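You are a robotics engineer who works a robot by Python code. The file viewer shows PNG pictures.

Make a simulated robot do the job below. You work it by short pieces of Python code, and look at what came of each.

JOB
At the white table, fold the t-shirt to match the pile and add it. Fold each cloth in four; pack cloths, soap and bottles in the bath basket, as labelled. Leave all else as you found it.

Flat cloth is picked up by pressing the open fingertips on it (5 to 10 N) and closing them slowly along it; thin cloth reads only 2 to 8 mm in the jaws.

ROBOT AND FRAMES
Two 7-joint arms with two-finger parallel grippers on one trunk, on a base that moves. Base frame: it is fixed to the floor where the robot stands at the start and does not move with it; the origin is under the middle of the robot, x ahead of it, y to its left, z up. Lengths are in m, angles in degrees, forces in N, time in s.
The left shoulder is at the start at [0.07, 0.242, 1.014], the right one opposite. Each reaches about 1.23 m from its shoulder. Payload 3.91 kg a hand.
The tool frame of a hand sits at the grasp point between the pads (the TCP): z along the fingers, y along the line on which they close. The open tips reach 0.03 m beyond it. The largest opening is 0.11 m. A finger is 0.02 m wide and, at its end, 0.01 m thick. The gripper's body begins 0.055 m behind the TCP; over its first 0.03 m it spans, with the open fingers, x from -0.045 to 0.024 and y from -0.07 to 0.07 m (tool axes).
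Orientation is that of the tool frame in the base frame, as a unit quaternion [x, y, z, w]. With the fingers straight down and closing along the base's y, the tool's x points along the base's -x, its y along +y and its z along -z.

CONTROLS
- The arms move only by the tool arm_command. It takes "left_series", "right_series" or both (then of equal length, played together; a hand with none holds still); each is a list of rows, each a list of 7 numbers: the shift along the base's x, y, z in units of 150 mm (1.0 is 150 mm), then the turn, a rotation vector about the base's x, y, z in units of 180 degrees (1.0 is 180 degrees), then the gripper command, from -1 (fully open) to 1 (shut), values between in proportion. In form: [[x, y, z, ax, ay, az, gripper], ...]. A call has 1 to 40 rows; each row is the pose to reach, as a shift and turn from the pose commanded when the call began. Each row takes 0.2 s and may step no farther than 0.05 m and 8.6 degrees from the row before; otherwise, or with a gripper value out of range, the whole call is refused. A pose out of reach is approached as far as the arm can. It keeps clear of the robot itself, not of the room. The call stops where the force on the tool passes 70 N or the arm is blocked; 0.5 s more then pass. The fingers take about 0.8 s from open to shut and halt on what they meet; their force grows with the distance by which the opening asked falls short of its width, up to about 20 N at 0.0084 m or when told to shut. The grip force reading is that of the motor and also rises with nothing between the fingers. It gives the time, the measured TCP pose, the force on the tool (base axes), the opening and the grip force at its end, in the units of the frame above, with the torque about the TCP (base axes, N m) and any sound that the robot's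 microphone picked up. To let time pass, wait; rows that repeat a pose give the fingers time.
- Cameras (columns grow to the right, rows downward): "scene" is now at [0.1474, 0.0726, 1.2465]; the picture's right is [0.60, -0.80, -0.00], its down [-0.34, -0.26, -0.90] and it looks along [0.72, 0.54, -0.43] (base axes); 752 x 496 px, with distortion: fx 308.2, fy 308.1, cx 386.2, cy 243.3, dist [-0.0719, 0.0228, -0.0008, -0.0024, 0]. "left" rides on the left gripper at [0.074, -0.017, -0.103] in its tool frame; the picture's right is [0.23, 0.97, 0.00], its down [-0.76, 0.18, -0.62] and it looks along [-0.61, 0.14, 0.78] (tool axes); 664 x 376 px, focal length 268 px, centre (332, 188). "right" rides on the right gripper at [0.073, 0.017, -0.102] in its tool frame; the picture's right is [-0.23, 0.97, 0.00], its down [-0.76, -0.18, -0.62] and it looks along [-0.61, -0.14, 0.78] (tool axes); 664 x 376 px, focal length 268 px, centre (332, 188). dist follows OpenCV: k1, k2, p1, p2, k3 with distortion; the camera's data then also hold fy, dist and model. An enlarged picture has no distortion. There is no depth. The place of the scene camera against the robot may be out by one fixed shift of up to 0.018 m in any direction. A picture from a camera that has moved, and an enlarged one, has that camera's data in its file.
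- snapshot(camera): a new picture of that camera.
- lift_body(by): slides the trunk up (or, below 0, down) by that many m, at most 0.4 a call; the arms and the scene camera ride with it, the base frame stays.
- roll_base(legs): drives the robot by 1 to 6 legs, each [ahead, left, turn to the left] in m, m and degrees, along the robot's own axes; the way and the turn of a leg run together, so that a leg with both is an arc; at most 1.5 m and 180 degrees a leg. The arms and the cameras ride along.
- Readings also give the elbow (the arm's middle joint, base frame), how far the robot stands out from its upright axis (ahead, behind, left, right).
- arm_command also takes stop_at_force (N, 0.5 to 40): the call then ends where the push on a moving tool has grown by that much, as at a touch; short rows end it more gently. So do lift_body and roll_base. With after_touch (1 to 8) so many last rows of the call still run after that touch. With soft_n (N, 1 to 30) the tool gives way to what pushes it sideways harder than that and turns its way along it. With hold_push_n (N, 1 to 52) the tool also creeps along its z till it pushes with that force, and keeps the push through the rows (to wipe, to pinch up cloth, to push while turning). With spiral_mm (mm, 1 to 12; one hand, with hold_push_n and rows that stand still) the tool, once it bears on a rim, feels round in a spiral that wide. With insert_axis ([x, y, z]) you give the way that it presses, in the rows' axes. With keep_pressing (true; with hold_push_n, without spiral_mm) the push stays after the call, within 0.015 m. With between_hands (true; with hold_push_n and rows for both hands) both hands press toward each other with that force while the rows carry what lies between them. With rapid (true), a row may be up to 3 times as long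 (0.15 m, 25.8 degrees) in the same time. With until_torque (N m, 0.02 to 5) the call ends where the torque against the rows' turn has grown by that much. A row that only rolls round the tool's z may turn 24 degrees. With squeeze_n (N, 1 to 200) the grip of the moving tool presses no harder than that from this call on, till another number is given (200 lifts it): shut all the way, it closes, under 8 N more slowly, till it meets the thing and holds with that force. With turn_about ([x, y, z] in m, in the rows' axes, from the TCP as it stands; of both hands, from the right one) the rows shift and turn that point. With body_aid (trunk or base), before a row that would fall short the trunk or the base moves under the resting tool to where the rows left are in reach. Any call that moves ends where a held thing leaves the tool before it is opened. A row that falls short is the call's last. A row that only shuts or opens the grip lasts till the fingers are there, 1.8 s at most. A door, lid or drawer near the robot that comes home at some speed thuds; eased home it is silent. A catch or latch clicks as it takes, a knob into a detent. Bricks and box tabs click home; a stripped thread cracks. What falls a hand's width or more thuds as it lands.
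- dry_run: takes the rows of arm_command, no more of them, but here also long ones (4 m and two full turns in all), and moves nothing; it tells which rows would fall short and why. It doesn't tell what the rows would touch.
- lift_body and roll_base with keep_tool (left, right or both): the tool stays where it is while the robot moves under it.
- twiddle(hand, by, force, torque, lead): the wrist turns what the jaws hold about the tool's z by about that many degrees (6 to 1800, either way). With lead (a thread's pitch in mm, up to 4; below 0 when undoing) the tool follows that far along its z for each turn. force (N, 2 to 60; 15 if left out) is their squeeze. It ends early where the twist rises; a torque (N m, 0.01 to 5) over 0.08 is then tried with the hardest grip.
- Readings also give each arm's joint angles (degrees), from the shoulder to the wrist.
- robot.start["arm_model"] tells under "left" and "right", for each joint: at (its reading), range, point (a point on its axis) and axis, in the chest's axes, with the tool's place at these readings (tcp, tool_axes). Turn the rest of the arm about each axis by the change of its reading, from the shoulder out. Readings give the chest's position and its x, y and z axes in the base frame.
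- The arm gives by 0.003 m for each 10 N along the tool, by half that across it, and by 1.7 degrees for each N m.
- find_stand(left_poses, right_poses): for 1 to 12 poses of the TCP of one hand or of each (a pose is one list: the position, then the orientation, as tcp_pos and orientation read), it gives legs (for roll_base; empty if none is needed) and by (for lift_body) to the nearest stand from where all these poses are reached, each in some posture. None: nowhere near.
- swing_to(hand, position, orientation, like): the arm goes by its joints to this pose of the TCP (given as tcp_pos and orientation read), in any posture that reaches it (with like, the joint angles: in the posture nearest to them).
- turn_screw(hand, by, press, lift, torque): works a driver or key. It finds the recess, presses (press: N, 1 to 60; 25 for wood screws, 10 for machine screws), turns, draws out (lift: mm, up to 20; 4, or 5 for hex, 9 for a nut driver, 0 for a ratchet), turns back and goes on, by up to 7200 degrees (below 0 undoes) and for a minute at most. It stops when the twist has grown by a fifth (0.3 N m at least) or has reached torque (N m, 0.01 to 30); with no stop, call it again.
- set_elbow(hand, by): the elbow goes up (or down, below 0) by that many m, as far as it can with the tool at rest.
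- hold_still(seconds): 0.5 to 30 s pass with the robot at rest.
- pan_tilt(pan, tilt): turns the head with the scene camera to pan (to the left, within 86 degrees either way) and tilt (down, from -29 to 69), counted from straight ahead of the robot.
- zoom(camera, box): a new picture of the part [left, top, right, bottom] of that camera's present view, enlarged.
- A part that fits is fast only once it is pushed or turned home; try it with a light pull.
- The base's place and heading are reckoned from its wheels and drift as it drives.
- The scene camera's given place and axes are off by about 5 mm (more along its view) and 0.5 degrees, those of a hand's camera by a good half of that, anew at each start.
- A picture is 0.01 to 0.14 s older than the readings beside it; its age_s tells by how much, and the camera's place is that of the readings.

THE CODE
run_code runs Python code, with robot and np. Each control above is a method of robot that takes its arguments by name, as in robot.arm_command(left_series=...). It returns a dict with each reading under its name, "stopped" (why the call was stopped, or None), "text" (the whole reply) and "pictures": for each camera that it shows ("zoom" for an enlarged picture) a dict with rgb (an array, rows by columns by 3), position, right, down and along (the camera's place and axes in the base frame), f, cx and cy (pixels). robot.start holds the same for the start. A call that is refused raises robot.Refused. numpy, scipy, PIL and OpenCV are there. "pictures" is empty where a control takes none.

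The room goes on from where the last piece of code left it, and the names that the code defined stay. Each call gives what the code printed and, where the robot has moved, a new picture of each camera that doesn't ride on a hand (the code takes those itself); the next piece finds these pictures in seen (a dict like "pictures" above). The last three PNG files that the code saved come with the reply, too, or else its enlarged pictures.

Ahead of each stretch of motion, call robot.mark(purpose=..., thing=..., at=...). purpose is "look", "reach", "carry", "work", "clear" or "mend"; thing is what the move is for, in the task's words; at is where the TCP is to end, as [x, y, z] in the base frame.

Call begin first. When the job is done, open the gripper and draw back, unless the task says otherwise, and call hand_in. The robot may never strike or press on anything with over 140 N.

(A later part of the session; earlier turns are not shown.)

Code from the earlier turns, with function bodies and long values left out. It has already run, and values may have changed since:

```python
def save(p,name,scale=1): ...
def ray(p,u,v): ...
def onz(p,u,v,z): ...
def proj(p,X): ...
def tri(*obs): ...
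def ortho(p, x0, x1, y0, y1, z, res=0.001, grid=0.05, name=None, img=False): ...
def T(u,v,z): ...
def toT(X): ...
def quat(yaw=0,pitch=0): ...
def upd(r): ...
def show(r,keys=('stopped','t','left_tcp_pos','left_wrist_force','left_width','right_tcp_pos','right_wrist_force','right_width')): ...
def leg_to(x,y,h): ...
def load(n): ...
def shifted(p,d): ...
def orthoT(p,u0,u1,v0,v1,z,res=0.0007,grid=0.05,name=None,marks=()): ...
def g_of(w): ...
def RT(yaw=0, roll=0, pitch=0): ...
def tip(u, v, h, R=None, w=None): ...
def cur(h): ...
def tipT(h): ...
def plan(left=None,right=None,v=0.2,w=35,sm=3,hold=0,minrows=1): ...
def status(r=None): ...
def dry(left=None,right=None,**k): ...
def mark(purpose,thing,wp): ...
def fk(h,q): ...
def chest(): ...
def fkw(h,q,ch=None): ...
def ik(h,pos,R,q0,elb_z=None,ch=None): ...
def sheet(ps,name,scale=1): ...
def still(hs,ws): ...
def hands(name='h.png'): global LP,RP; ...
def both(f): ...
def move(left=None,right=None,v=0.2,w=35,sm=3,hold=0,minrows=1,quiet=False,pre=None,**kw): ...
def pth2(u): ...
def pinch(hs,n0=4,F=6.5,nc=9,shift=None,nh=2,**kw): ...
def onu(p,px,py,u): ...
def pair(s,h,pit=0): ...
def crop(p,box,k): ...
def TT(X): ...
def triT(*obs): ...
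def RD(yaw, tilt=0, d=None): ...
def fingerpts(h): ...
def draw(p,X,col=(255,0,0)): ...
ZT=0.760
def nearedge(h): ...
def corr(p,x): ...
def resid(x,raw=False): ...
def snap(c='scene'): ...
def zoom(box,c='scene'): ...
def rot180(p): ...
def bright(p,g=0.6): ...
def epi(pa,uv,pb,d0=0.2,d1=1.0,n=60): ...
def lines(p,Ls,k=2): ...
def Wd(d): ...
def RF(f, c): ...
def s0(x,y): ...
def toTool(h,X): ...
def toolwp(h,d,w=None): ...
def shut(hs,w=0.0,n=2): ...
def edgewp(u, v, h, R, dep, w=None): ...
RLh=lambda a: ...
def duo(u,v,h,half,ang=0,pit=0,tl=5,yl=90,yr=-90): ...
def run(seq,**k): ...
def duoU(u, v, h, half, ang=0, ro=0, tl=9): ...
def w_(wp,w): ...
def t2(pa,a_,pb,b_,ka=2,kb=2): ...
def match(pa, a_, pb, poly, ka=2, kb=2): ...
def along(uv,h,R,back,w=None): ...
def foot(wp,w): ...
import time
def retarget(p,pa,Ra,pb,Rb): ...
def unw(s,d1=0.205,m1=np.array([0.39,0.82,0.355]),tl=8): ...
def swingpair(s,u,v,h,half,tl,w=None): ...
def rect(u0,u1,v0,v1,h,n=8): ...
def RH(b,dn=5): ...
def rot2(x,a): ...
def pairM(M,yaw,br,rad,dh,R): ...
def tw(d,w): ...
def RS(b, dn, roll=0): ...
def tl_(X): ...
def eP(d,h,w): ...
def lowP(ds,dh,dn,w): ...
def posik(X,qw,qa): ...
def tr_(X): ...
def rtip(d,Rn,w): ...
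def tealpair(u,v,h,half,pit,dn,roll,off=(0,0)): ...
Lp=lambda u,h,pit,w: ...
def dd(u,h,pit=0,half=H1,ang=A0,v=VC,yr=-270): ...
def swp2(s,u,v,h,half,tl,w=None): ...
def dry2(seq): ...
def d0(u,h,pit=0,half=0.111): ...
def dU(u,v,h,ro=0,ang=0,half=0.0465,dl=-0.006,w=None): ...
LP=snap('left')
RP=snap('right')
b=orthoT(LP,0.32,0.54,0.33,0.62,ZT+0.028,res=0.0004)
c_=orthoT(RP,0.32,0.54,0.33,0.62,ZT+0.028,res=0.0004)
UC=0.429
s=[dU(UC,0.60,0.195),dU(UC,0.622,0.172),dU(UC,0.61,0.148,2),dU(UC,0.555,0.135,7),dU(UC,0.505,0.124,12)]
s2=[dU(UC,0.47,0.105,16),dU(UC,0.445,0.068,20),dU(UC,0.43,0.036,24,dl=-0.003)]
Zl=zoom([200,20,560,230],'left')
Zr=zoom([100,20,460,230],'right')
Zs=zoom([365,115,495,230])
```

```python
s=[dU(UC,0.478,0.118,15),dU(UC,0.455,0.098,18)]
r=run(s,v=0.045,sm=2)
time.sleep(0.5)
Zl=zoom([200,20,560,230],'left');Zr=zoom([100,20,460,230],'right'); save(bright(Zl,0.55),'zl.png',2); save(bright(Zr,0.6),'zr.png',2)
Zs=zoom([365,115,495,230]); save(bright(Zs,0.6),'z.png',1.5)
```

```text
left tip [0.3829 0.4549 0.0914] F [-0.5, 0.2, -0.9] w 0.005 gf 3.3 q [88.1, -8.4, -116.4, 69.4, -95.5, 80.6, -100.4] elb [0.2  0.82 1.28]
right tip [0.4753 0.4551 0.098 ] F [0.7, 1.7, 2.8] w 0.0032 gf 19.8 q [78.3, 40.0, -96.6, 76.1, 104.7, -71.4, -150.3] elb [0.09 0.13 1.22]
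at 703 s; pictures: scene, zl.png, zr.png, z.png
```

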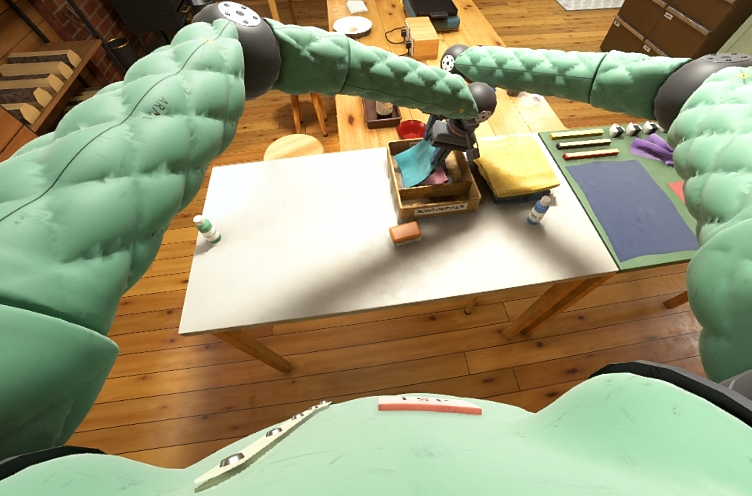

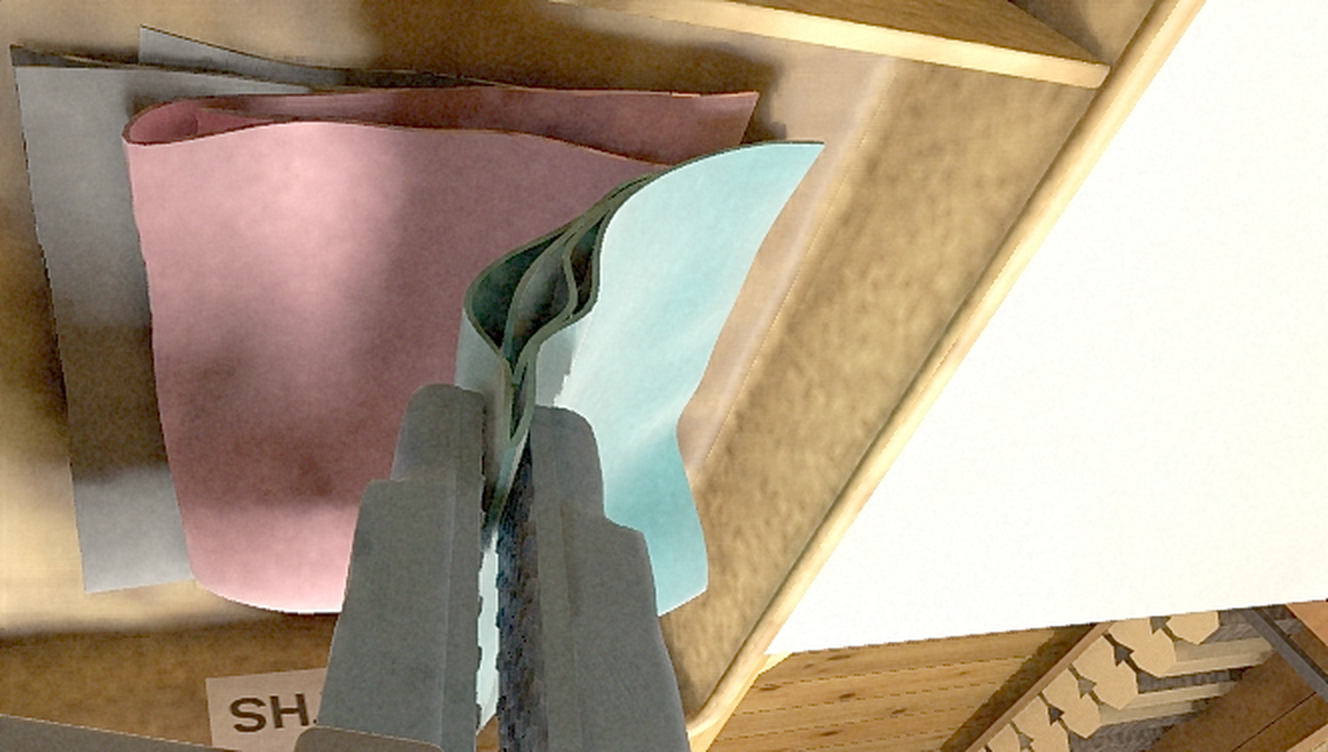

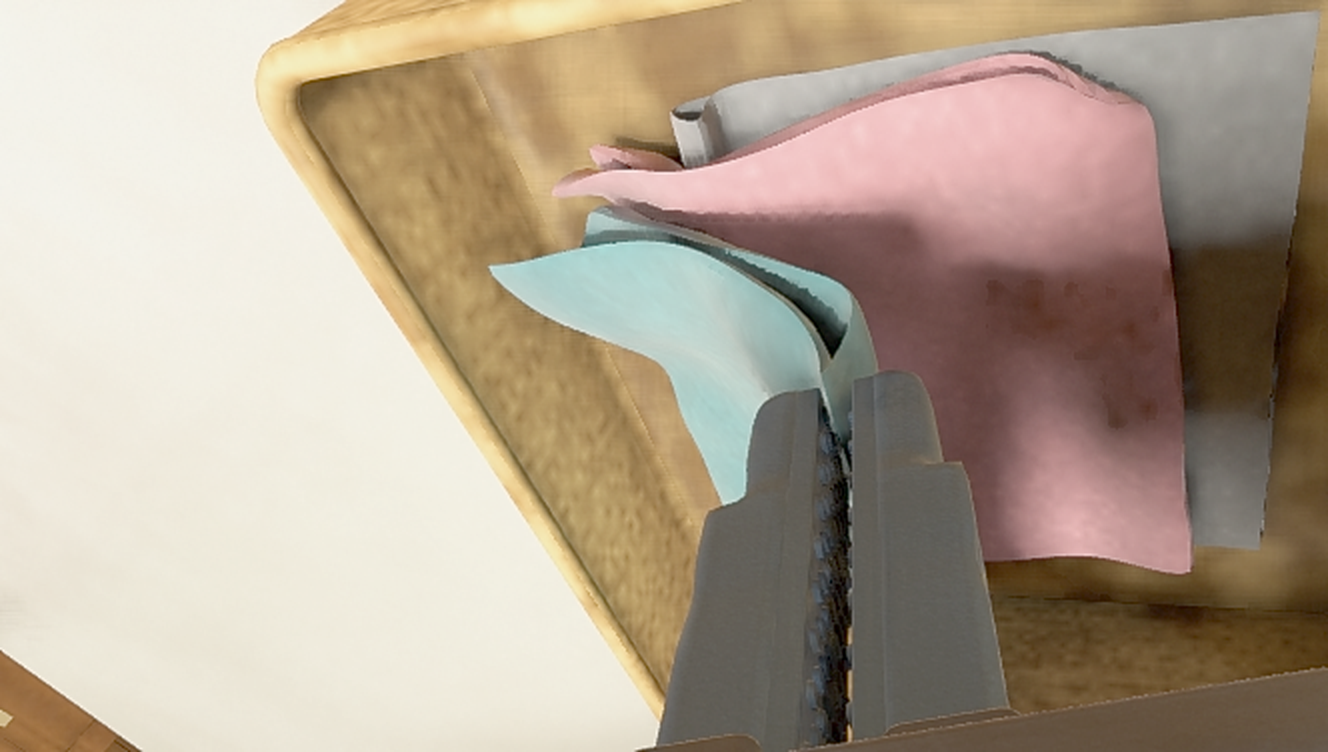

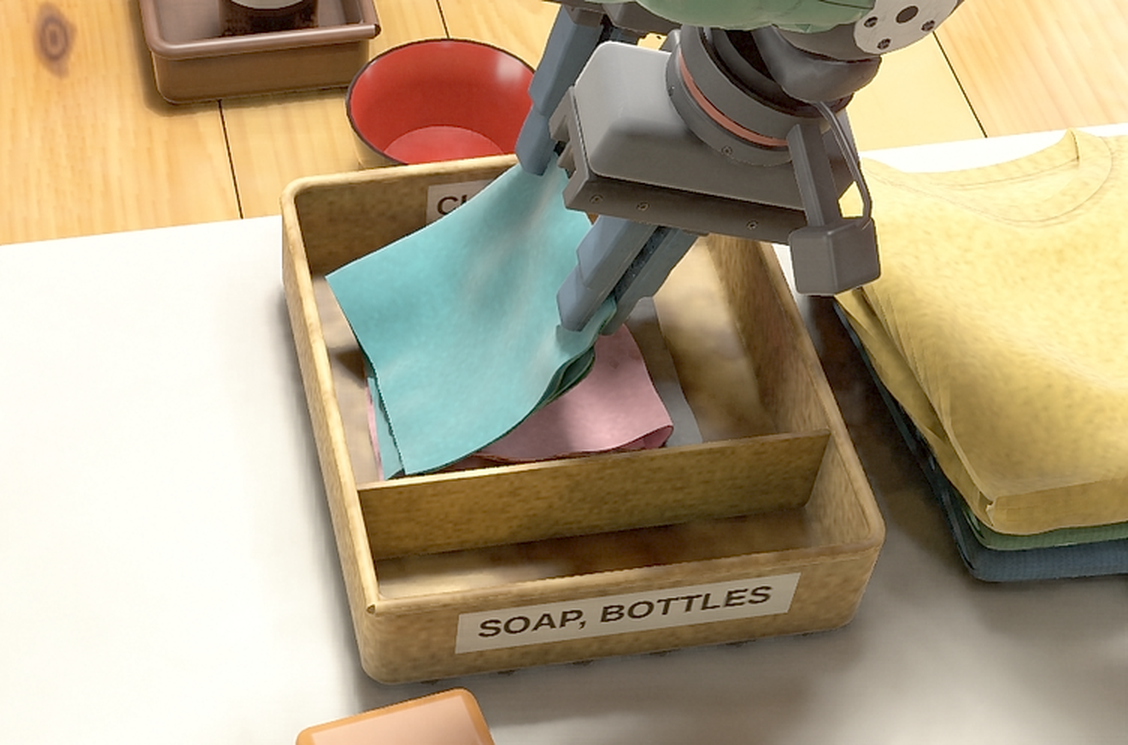

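```python
s=[dU(UC,0.438,0.068,22),dU(UC,0.424,0.037,27,dl=-0.003)]
dry([a for a,b in s],[b for a,b in s],v=0.045)
r=run(s,v=0.045,sm=2)
time.sleep(0.3)
Zl=zoom([220,10,600,240],'left');Zr=zoom([60,10,440,240],'right'); save(bright(Zl,0.55),'zl.png',2); save(bright(Zr,0.6),'zr.png',2)
Zs=zoom([365,115,495,230]); save(bright(Zs,0.6),'z.png',1.5)
```

```text
11 rows: every row is in reach
left tip [0.3823 0.4238 0.0345] F [-0.5, 0.2, -1.0] w 0.005 gf 3.1 q [81.1, -16.8, -118.5, 55.3, -99.0, 87.0, -105.0] elb [0.17 0.75 1.21]
right tip [0.4755 0.4243 0.037 ] F [1.1, 2.2, 2.7] w 0.0032 gf 20.4 q [71.3, 41.2, -92.7, 70.1, 110.9, -67.4, -162.6] elb [0.07 0.12 1.17]
at 705 s; pictures: scene, zl.png, zr.png, z.png
```

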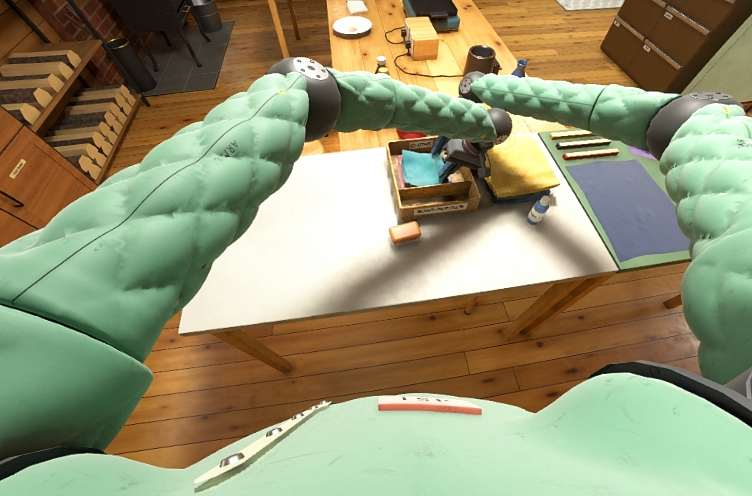

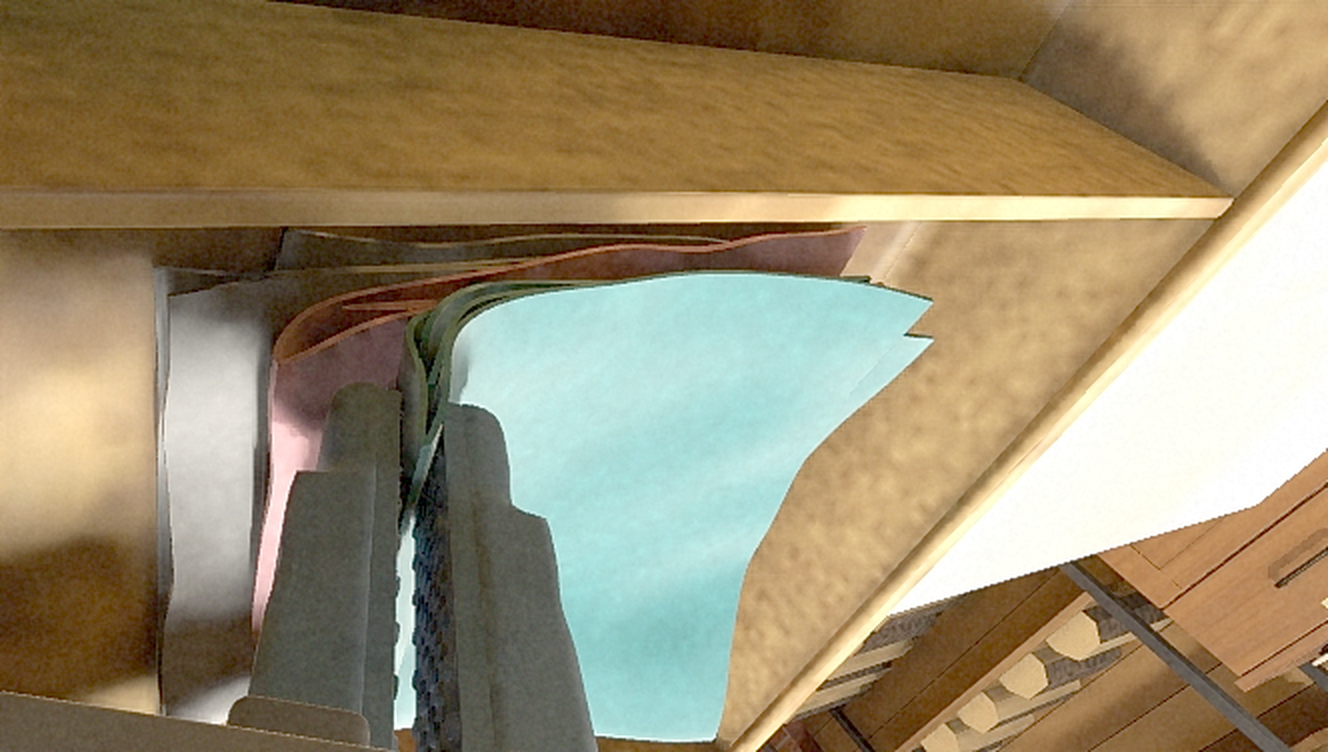

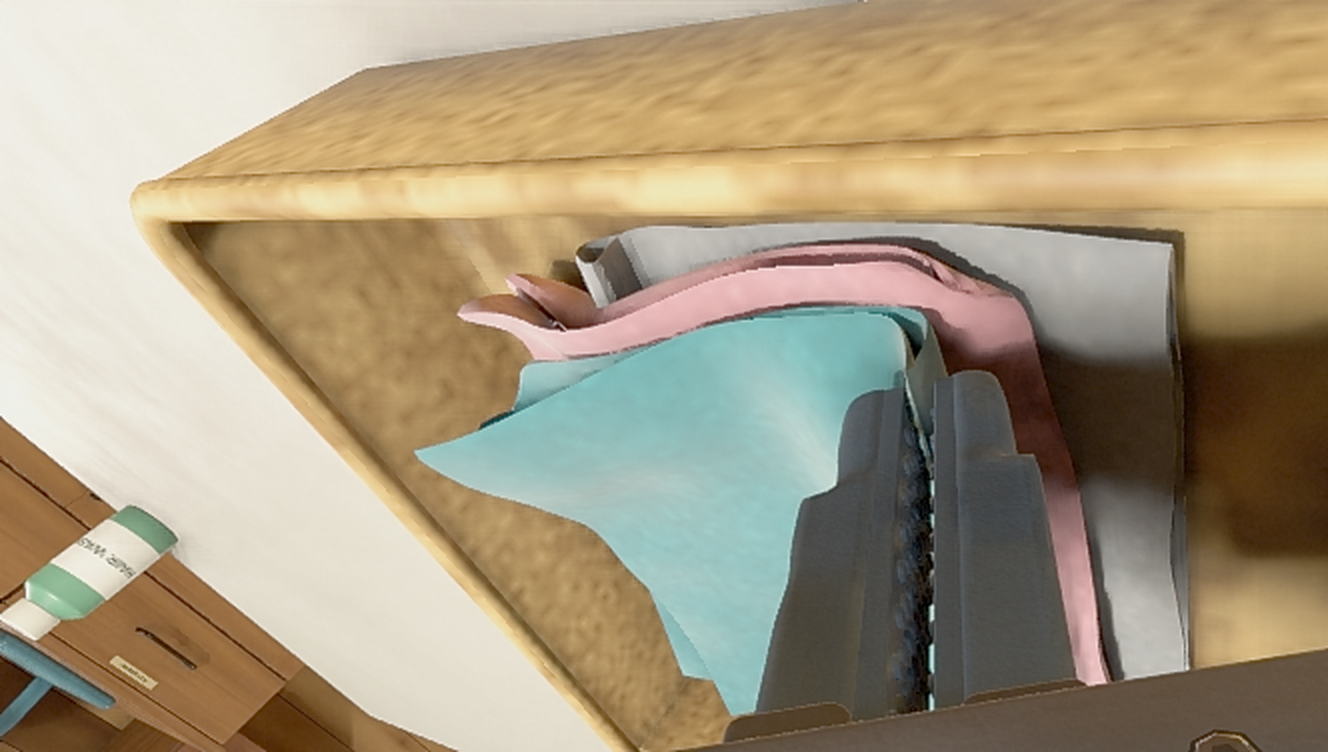

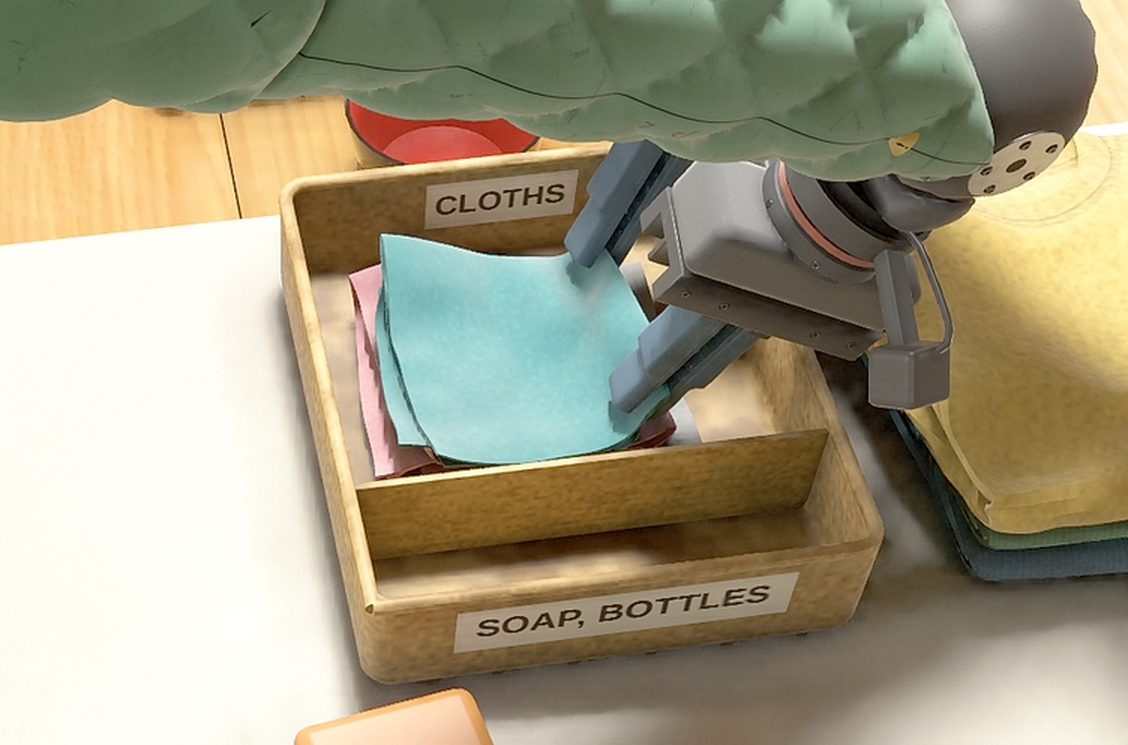

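```python
s=[dU(UC,0.411,0.052,27,dl=0.0,w=0.02),dU(UC,0.397,0.074,24,dl=0.002,w=0.022),dU(UC,0.40,0.105,14,dl=0.0,w=0.025)]
dry([a for a,b in s],[b for a,b in s],v=0.06)
mark('clear','teal cloth',s[-1][0])
r=run(s,v=[0.045,0.06,0.08],sm=2,pre=0.02)
time.sleep(0.5)
Zl=zoom([220,10,600,240],'left');Zr=zoom([60,10,440,240],'right'); save(bright(Zl,0.55),'zl.png',2); save(bright(Zr,0.6),'zr.png',2)
Zs=zoom([365,115,495,230]); save(bright(Zs,0.6),'z.png',1.5)
```

```text
9 rows: every row is in reach
left tip [0.3831 0.4013 0.106 ] F [-0.1, -0.2, -1.0] w 0.0241 gf 0.0 q [86.0, -11.1, -111.6, 65.3, -97.7, 81.0, -101.6] elb [0.19 0.8  1.26]
right tip [0.4754 0.401  0.1055] F [0.4, 1.8, 2.4] w 0.0241 gf 0.1 q [79.3, 42.5, -97.2, 75.8, 102.6, -74.3, -151.4] elb [0.08 0.11 1.23]
at 708 s; pictures: scene, zl.png, zr.png, z.png
```

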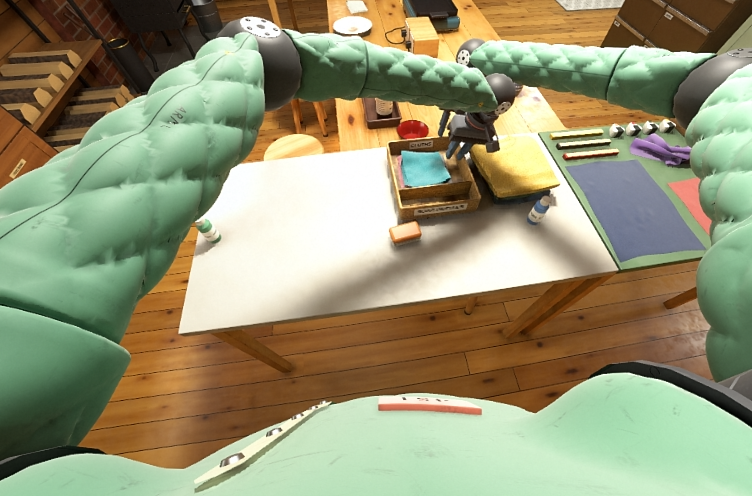

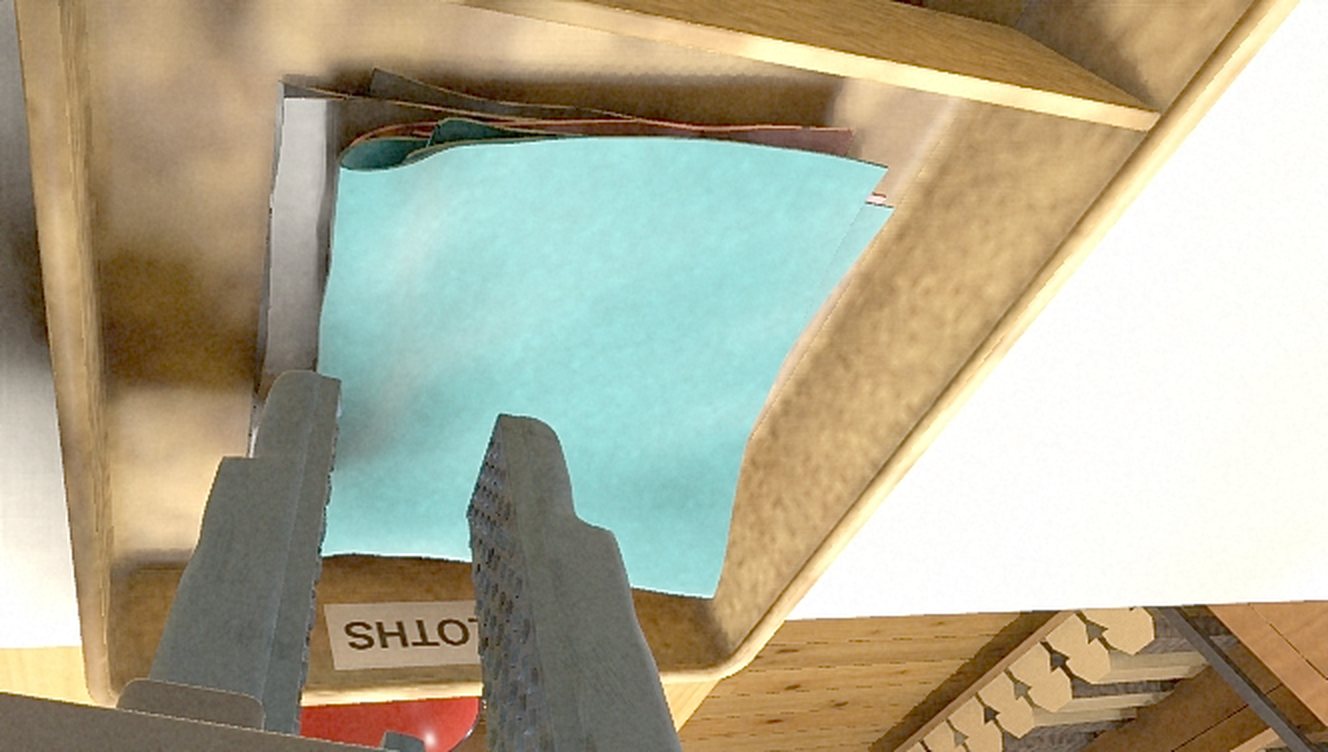

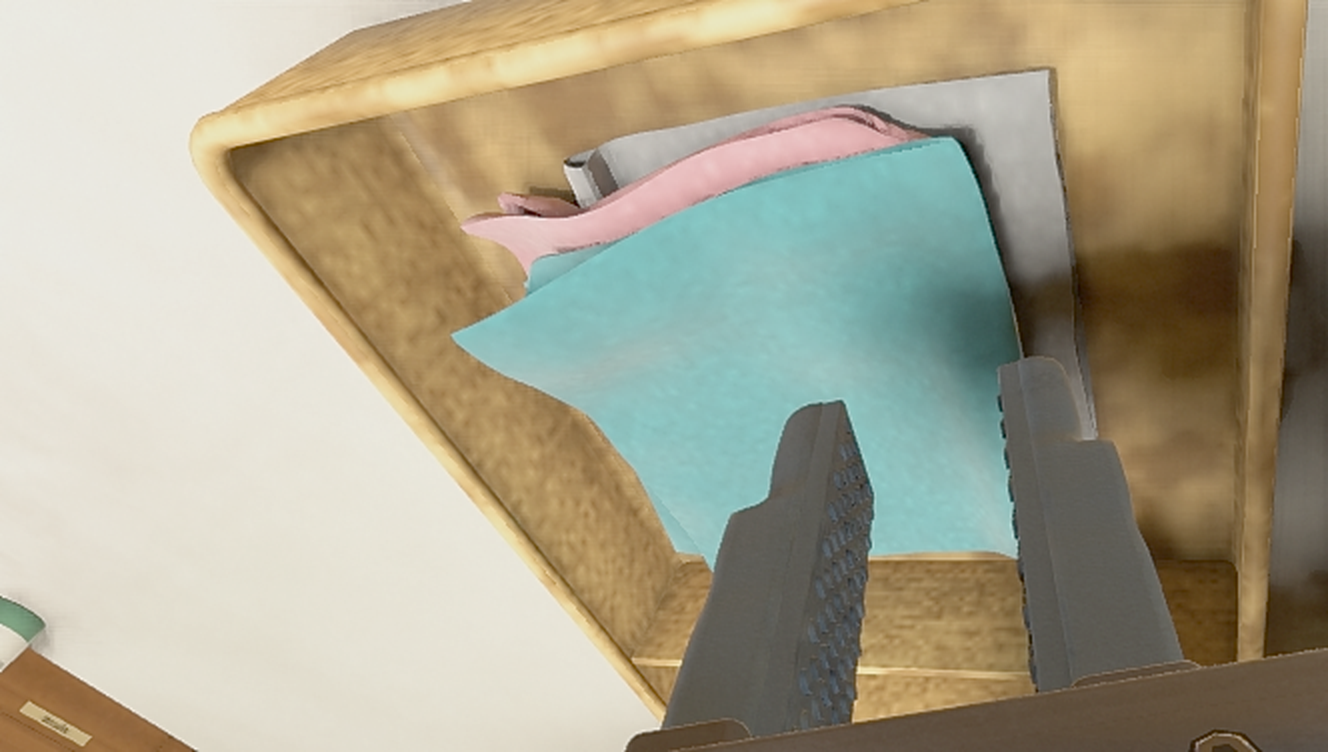

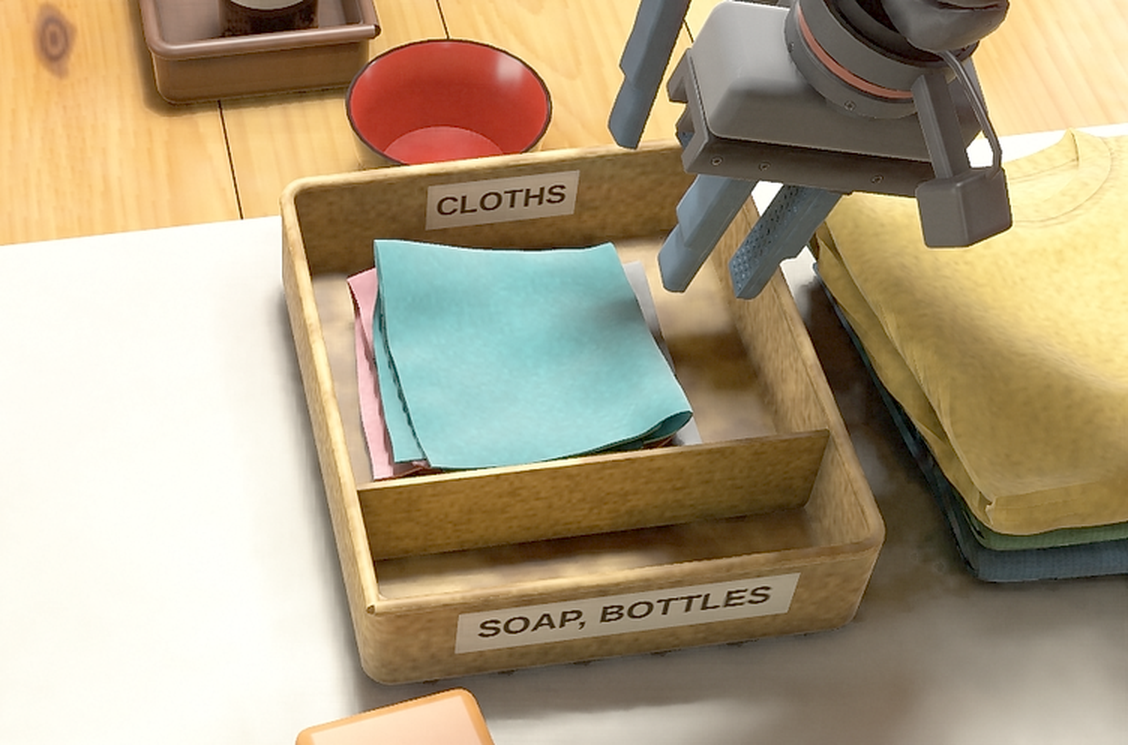

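```python
print('far +V',t2(Zs,(374,240),Zr,(452,337),1.5,2),t2(Zs,(374,240),Zl,(713,597),1.5,2))
print('far -V',t2(Zs,(612,243),Zr,(958,139),1.5,2))
print('near -V',t2(Zs,(692,414),Zl,(340,162),1.5,2))
print('near +V top',t2(Zs,(428,467),Zl,(888,167),1.5,2))
print('near +V 2nd',t2(Zs,(393,462),Zl,(895,207),1.5,2))
Zb=zoom([378,185,498,258]); save(bright(Zb,0.75),'zb.png',2)
Zo=zoom([515,185,565,235]); Zg=zoom([183,203,233,253]); sheet([Zo,Zg],'zo.png')
```

```text
far +V (array([0.4788, 0.5344, 0.0613]), [0.0005, 0.0005]) (array([0.4777, 0.535 , 0.0632]), [0.0003, 0.0003])
far -V (array([0.4939, 0.4082, 0.0288]), [0.0008, 0.0008])
near -V (array([0.3701, 0.3984, 0.0316]), [0.0011, 0.0011])
near +V top (array([0.3525, 0.5289, 0.0354]), [0.0013, 0.0013])
near +V 2nd (array([0.3634, 0.5435, 0.0297]), [0.001, 0.001])
at 708 s; pictures: zb.png, zo.png
```

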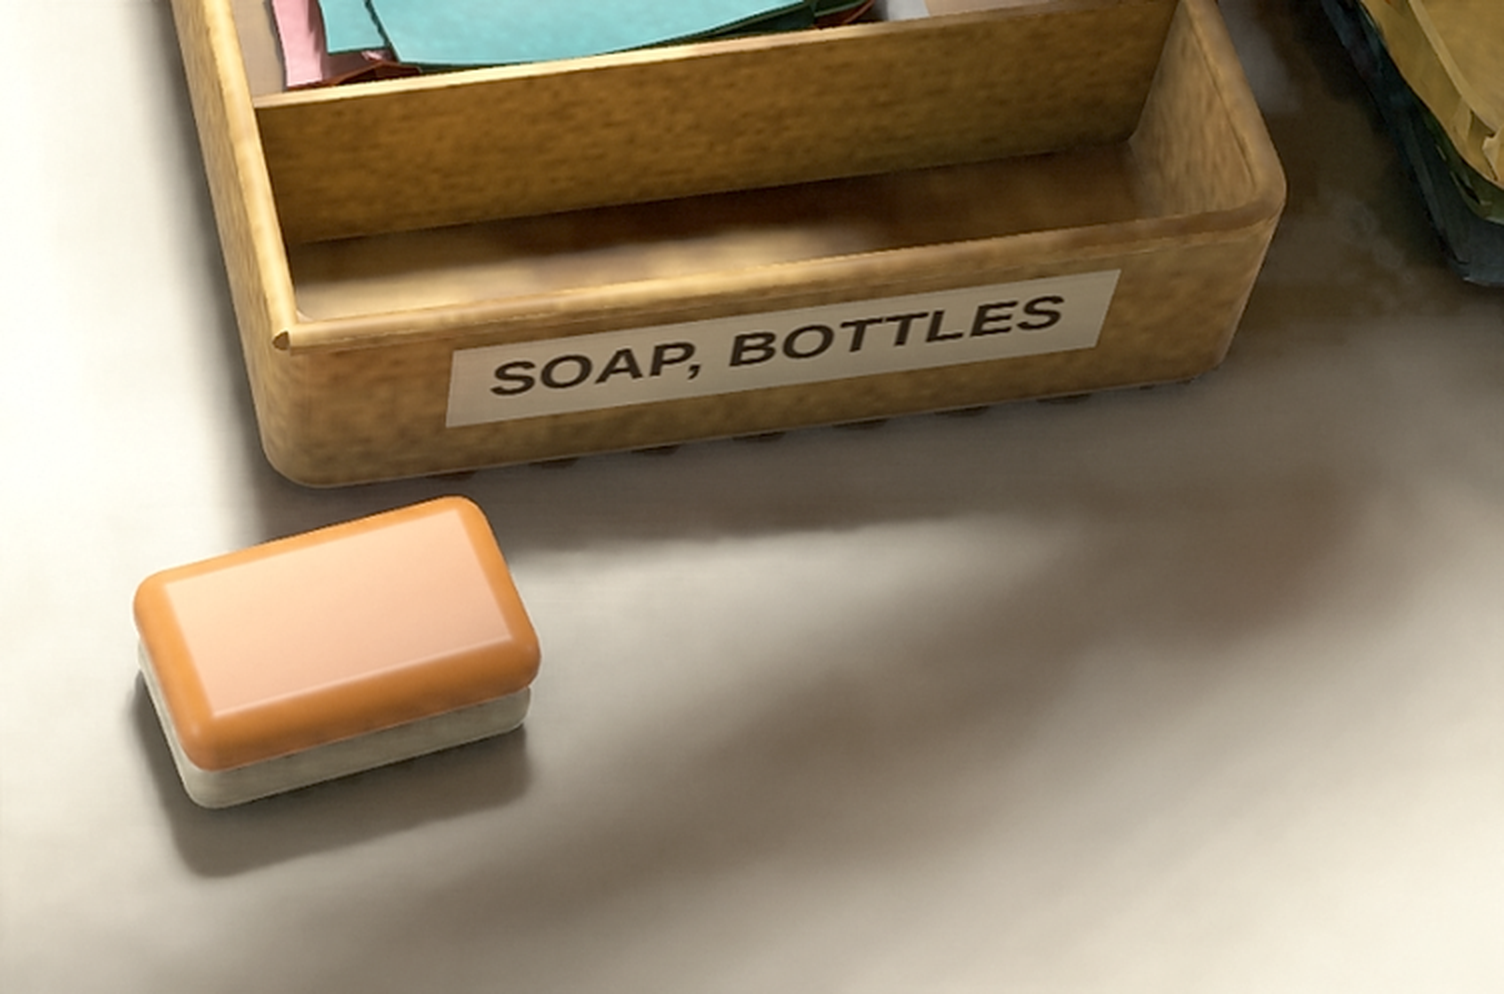

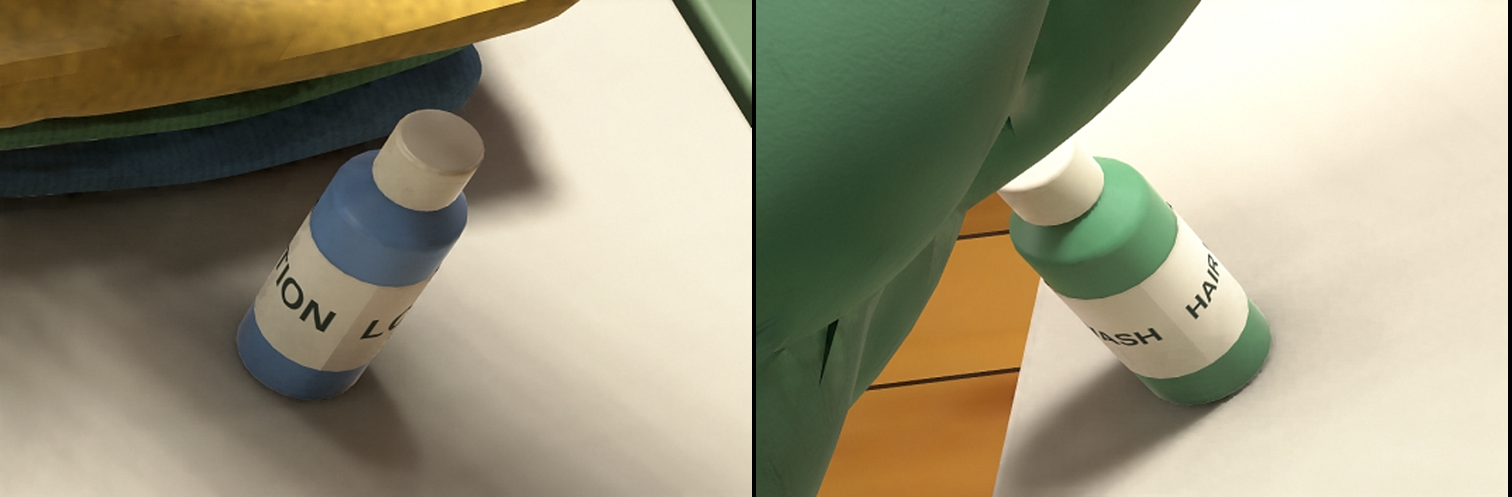

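```python
print('divider top left',t2(Zs,(358,488),Zl,(1155,121),1.5,2))
def zb(a,h): return TT(onz(Zb,a[0]/2,a[1]/2,ZT+h)).round(4)
for h in(0.055,0.06):
    print(h,'divider top',zb((255,106),h),zb((1000,18),h))
    print(h,'front rim inner',zb((300,320),h),zb((800,264),h),zb((1240,205),h))
    print(h,'front rim outer',zb((300,346),h),zb((1250,230),h))
    print(h,'left rim inner',zb((295,315),h),zb((255,106),h),'right rim inner',zb((1255,190),h),zb((1185,5),h))
for h in(0.004,0.008):
    print(h,'divider foot',zb((290,245),h),zb((1130,138),h),'right foot',zb((1150,215),h),'left foot',zb((298,312),h))
print('outer foot',zb((320,487),0.003),zb((1190,377),0.003))
for h in(0.033,0.036,0.04):
    P=np.array([zb(a,h) for a in[(160,583),(457,506),(512,640),(214,720)]]); print(h,'soap top face',P[:,:2].mean(0),np.linalg.norm(P[0]-P[1]),np.linalg.norm(P[1]-P[2]),np.degrees(np.arctan2(*(P[1]+P[2]-P[0]-P[3])[[0,1]]*[1,-1])))
print('soap foot',zb((215,808),0.002),zb((515,730),0.002))
for nm,Zx,base,cap in[('lotion',Zo,(300,350),(437,143)),('hair',Zg,(1203-756,345),(1030-756,165))]:
    B=TT(onz(Zx,base[0],base[1],ZT)); o,d=ray(Zx,*cap); Bw=T(B[0],B[1],ZT); s_=((Bw-o)[:2]@d[:2])/(d[:2]@d[:2]); print(nm,B,TT(o+s_*d))
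```

```text
divider top left (array([0.3267, 0.5666, 0.0571]), [0.0006, 0.0006])
0.055 divider top [0.3284 0.5669 0.055 ] [0.3288 0.3919 0.055 ]
0.055 front rim inner [0.2655 0.5668 0.055 ] [0.2645 0.4544 0.055 ] [0.2663 0.3534 0.055 ]
0.055 front rim outer [0.2584 0.568  0.055 ] [0.259  0.3533 0.055 ]
0.055 left rim inner [0.2671 0.5677 0.055 ] [0.3284 0.5669 0.055 ] right rim inner [0.27   0.3488 0.055 ] [0.3262 0.3485 0.055 ]
0.06 divider top [0.324  0.5676 0.06  ] [0.3244 0.3939 0.06  ]
0.06 front rim inner [0.2617 0.5676 0.06  ] [0.2606 0.456  0.06  ] [0.2624 0.3558 0.06  ]
0.06 front rim outer [0.2546 0.5688 0.06  ] [0.2551 0.3557 0.06  ]
0.06 left rim inner [0.2632 0.5684 0.06  ] [0.324  0.5676 0.06  ] right rim inner [0.2661 0.3512 0.06  ] [0.3219 0.351  0.06  ]
0.004 divider foot [0.328  0.5575 0.004 ] [0.3303 0.3493 0.004 ] right foot [0.306  0.3513 0.004 ] left foot [0.3075 0.5589 0.004 ]
0.008 divider foot [0.3247 0.5581 0.008 ] [0.327  0.3511 0.008 ] right foot [0.3029 0.3531 0.008 ] left foot [0.3044 0.5596 0.008 ]
outer foot [0.2569 0.5621 0.003 ] [0.258  0.3552 0.003 ]
0.033 soap top face [0.2025   0.568625] 0.06863912878234989 0.037066561750451046 9.040427062880944
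0.036 soap top face [0.200525 0.569075] 0.0683272273694755 0.03686855028340551 9.038534307659116
0.04 soap top face [0.197875 0.5697  ] 0.06793209845132117 0.036571573660426494 9.085243911391036
soap foot [0.1755 0.5992 0.002 ] [0.1857 0.5301 0.002 ]
lotion [0.2058 0.1897 0.    ] [0.2062 0.1901 0.094 ]
hair [0.2803 1.1043 0.    ] [0.2796 1.1052 0.0896]
at 708 s; pictures: none, as the robot has not moved
```

```python
RP_=RD(-180,4,(-1,0))
L=[tip(0.30,0.48,0.108,RT(5,5,4),0.07),tip(0.215,0.555,0.09,RT(9),0.104),tip(0.2005,0.569,0.072,RT(9),0.106)]
Rr_=[tip(0.472,0.47,0.098,RD(-180,7,(-0.7,0.7)),0.018),tip(0.468,0.51,0.072,RP_,0.014),tip(0.468,0.51,0.036,RP_,0.014)]
dry(L,Rr_,v=[0.13,0.13,0.05])
mark('reach','soap',L[-1])
r=move(L,Rr_,v=[0.13,0.13,0.05],sm=2)
mark('work','teal cloth',tip(0.468,0.51,0.022,RP_))
r=upd(robot.arm_command(right_series=[[0,0,0,0,0,0,g_of(0.014)]]*7,hold_push_n=11)); status(r)
LP=snap('left'); save(LP,'l.png',2)
Zs=zoom([365,115,495,230]); save(bright(Zs,0.6),'z.png',1.5)
```

```text
15 rows: every row is in reach
left tip [0.2001 0.5675 0.0715] F [-0.4, 0.2, -0.6] w 0.104 gf 0.1 q [83.5, 14.4, -111.1, 106.1, -104.0, 70.2, -75.0] elb [0.2  1.04 1.24]
right tip [0.4682 0.5086 0.0362] F [-0.2, 1.5, 2.6] w 0.014 gf 0.0 q [79.8, 32.0, -105.3, 77.7, 88.2, -70.7, -133.5] elb [0.13 0.2  1.22]
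left tip [0.2    0.5677 0.0716] F [-0.2, 0.1, -1.1] w 0.104 gf 0.0 q [83.5, 14.4, -111.1, 106.1, -104.0, 70.2, -75.0] elb [0.2  1.04 1.24]
right tip [0.4674 0.5087 0.0244] F [-0.5, 1.5, 4.9] w 0.014 gf 0.1 q [79.0, 31.7, -105.3, 76.9, 87.8, -70.2, -133.8] elb [0.13 0.2  1.21]
at 714 s; pictures: scene, l.png, z.png
```

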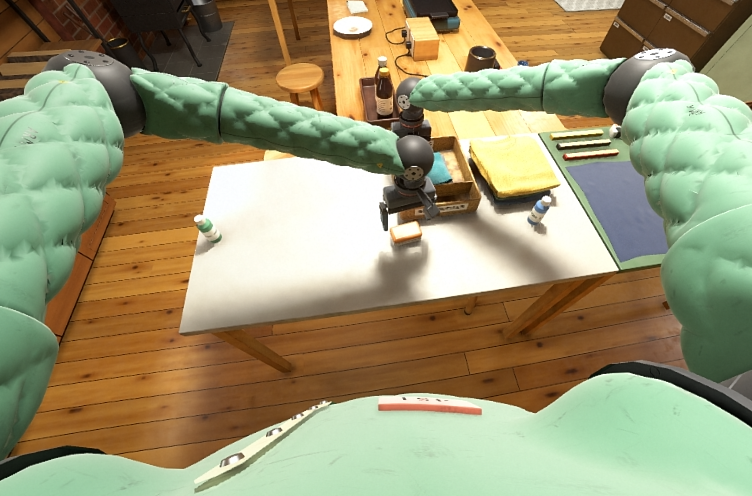

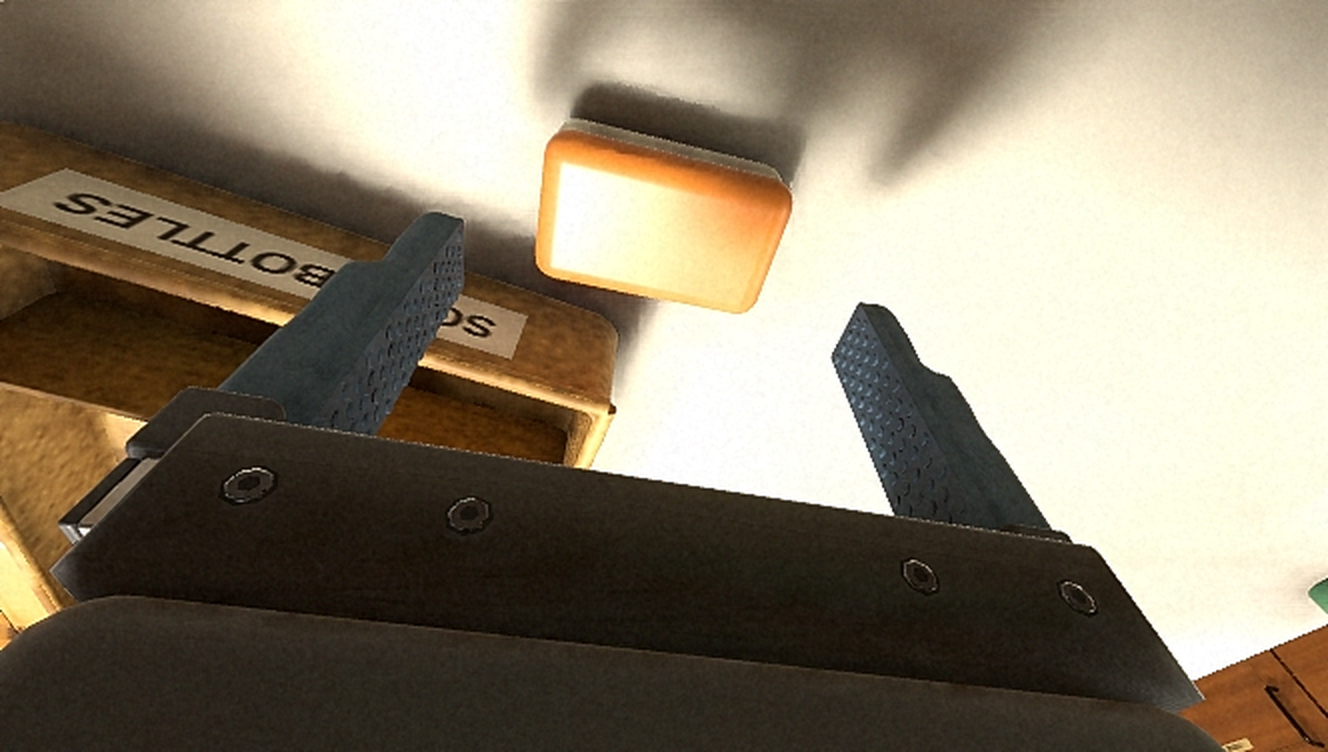

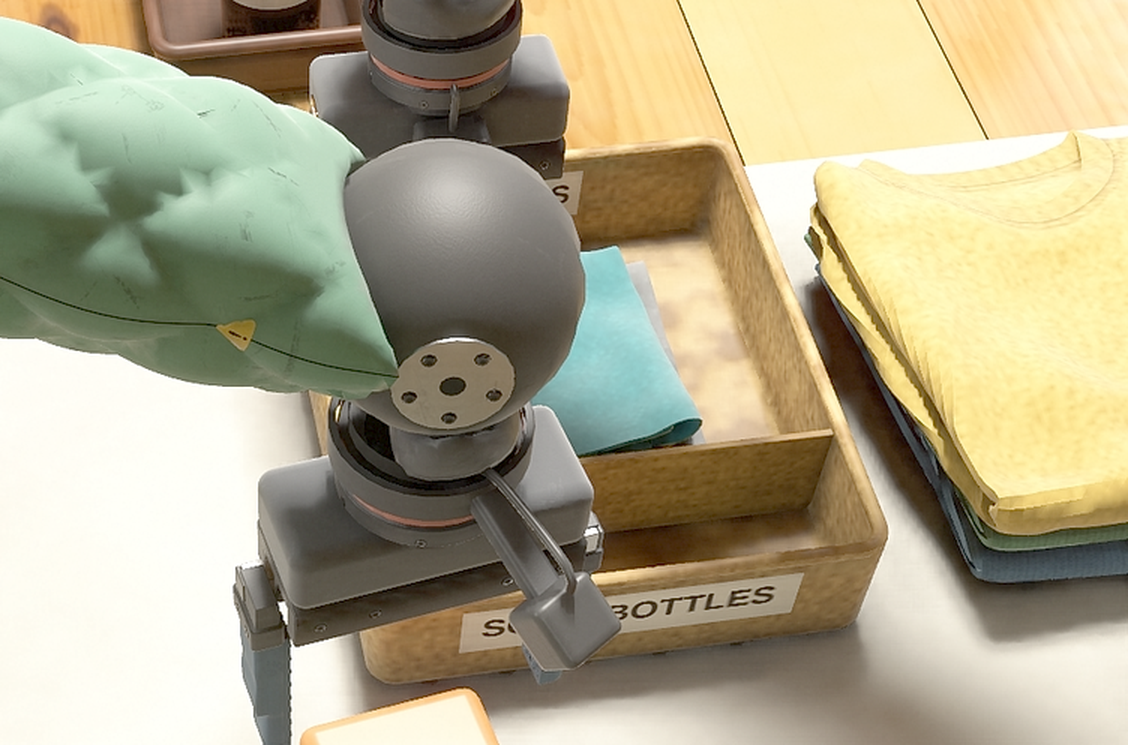

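```python
Zl=zoom([250,40,420,175],'left'); save(Zl,'zl.png',2)
Zr=zoom([150,20,510,230],'right'); save(bright(Zr,0.6),'zr.png',1.5)
a=orthoT(LP,0.14,0.35,0.33,0.65,ZT+0.027,res=0.0004,grid=0.02);b=orthoT(bright(LP,0.6),0.14,0.35,0.33,0.65,ZT+0.057,res=0.0004,grid=0.02)
sheet([a,b],'o.png')
```

```text
at 714 s; pictures: zl.png, zr.png, o.png
```

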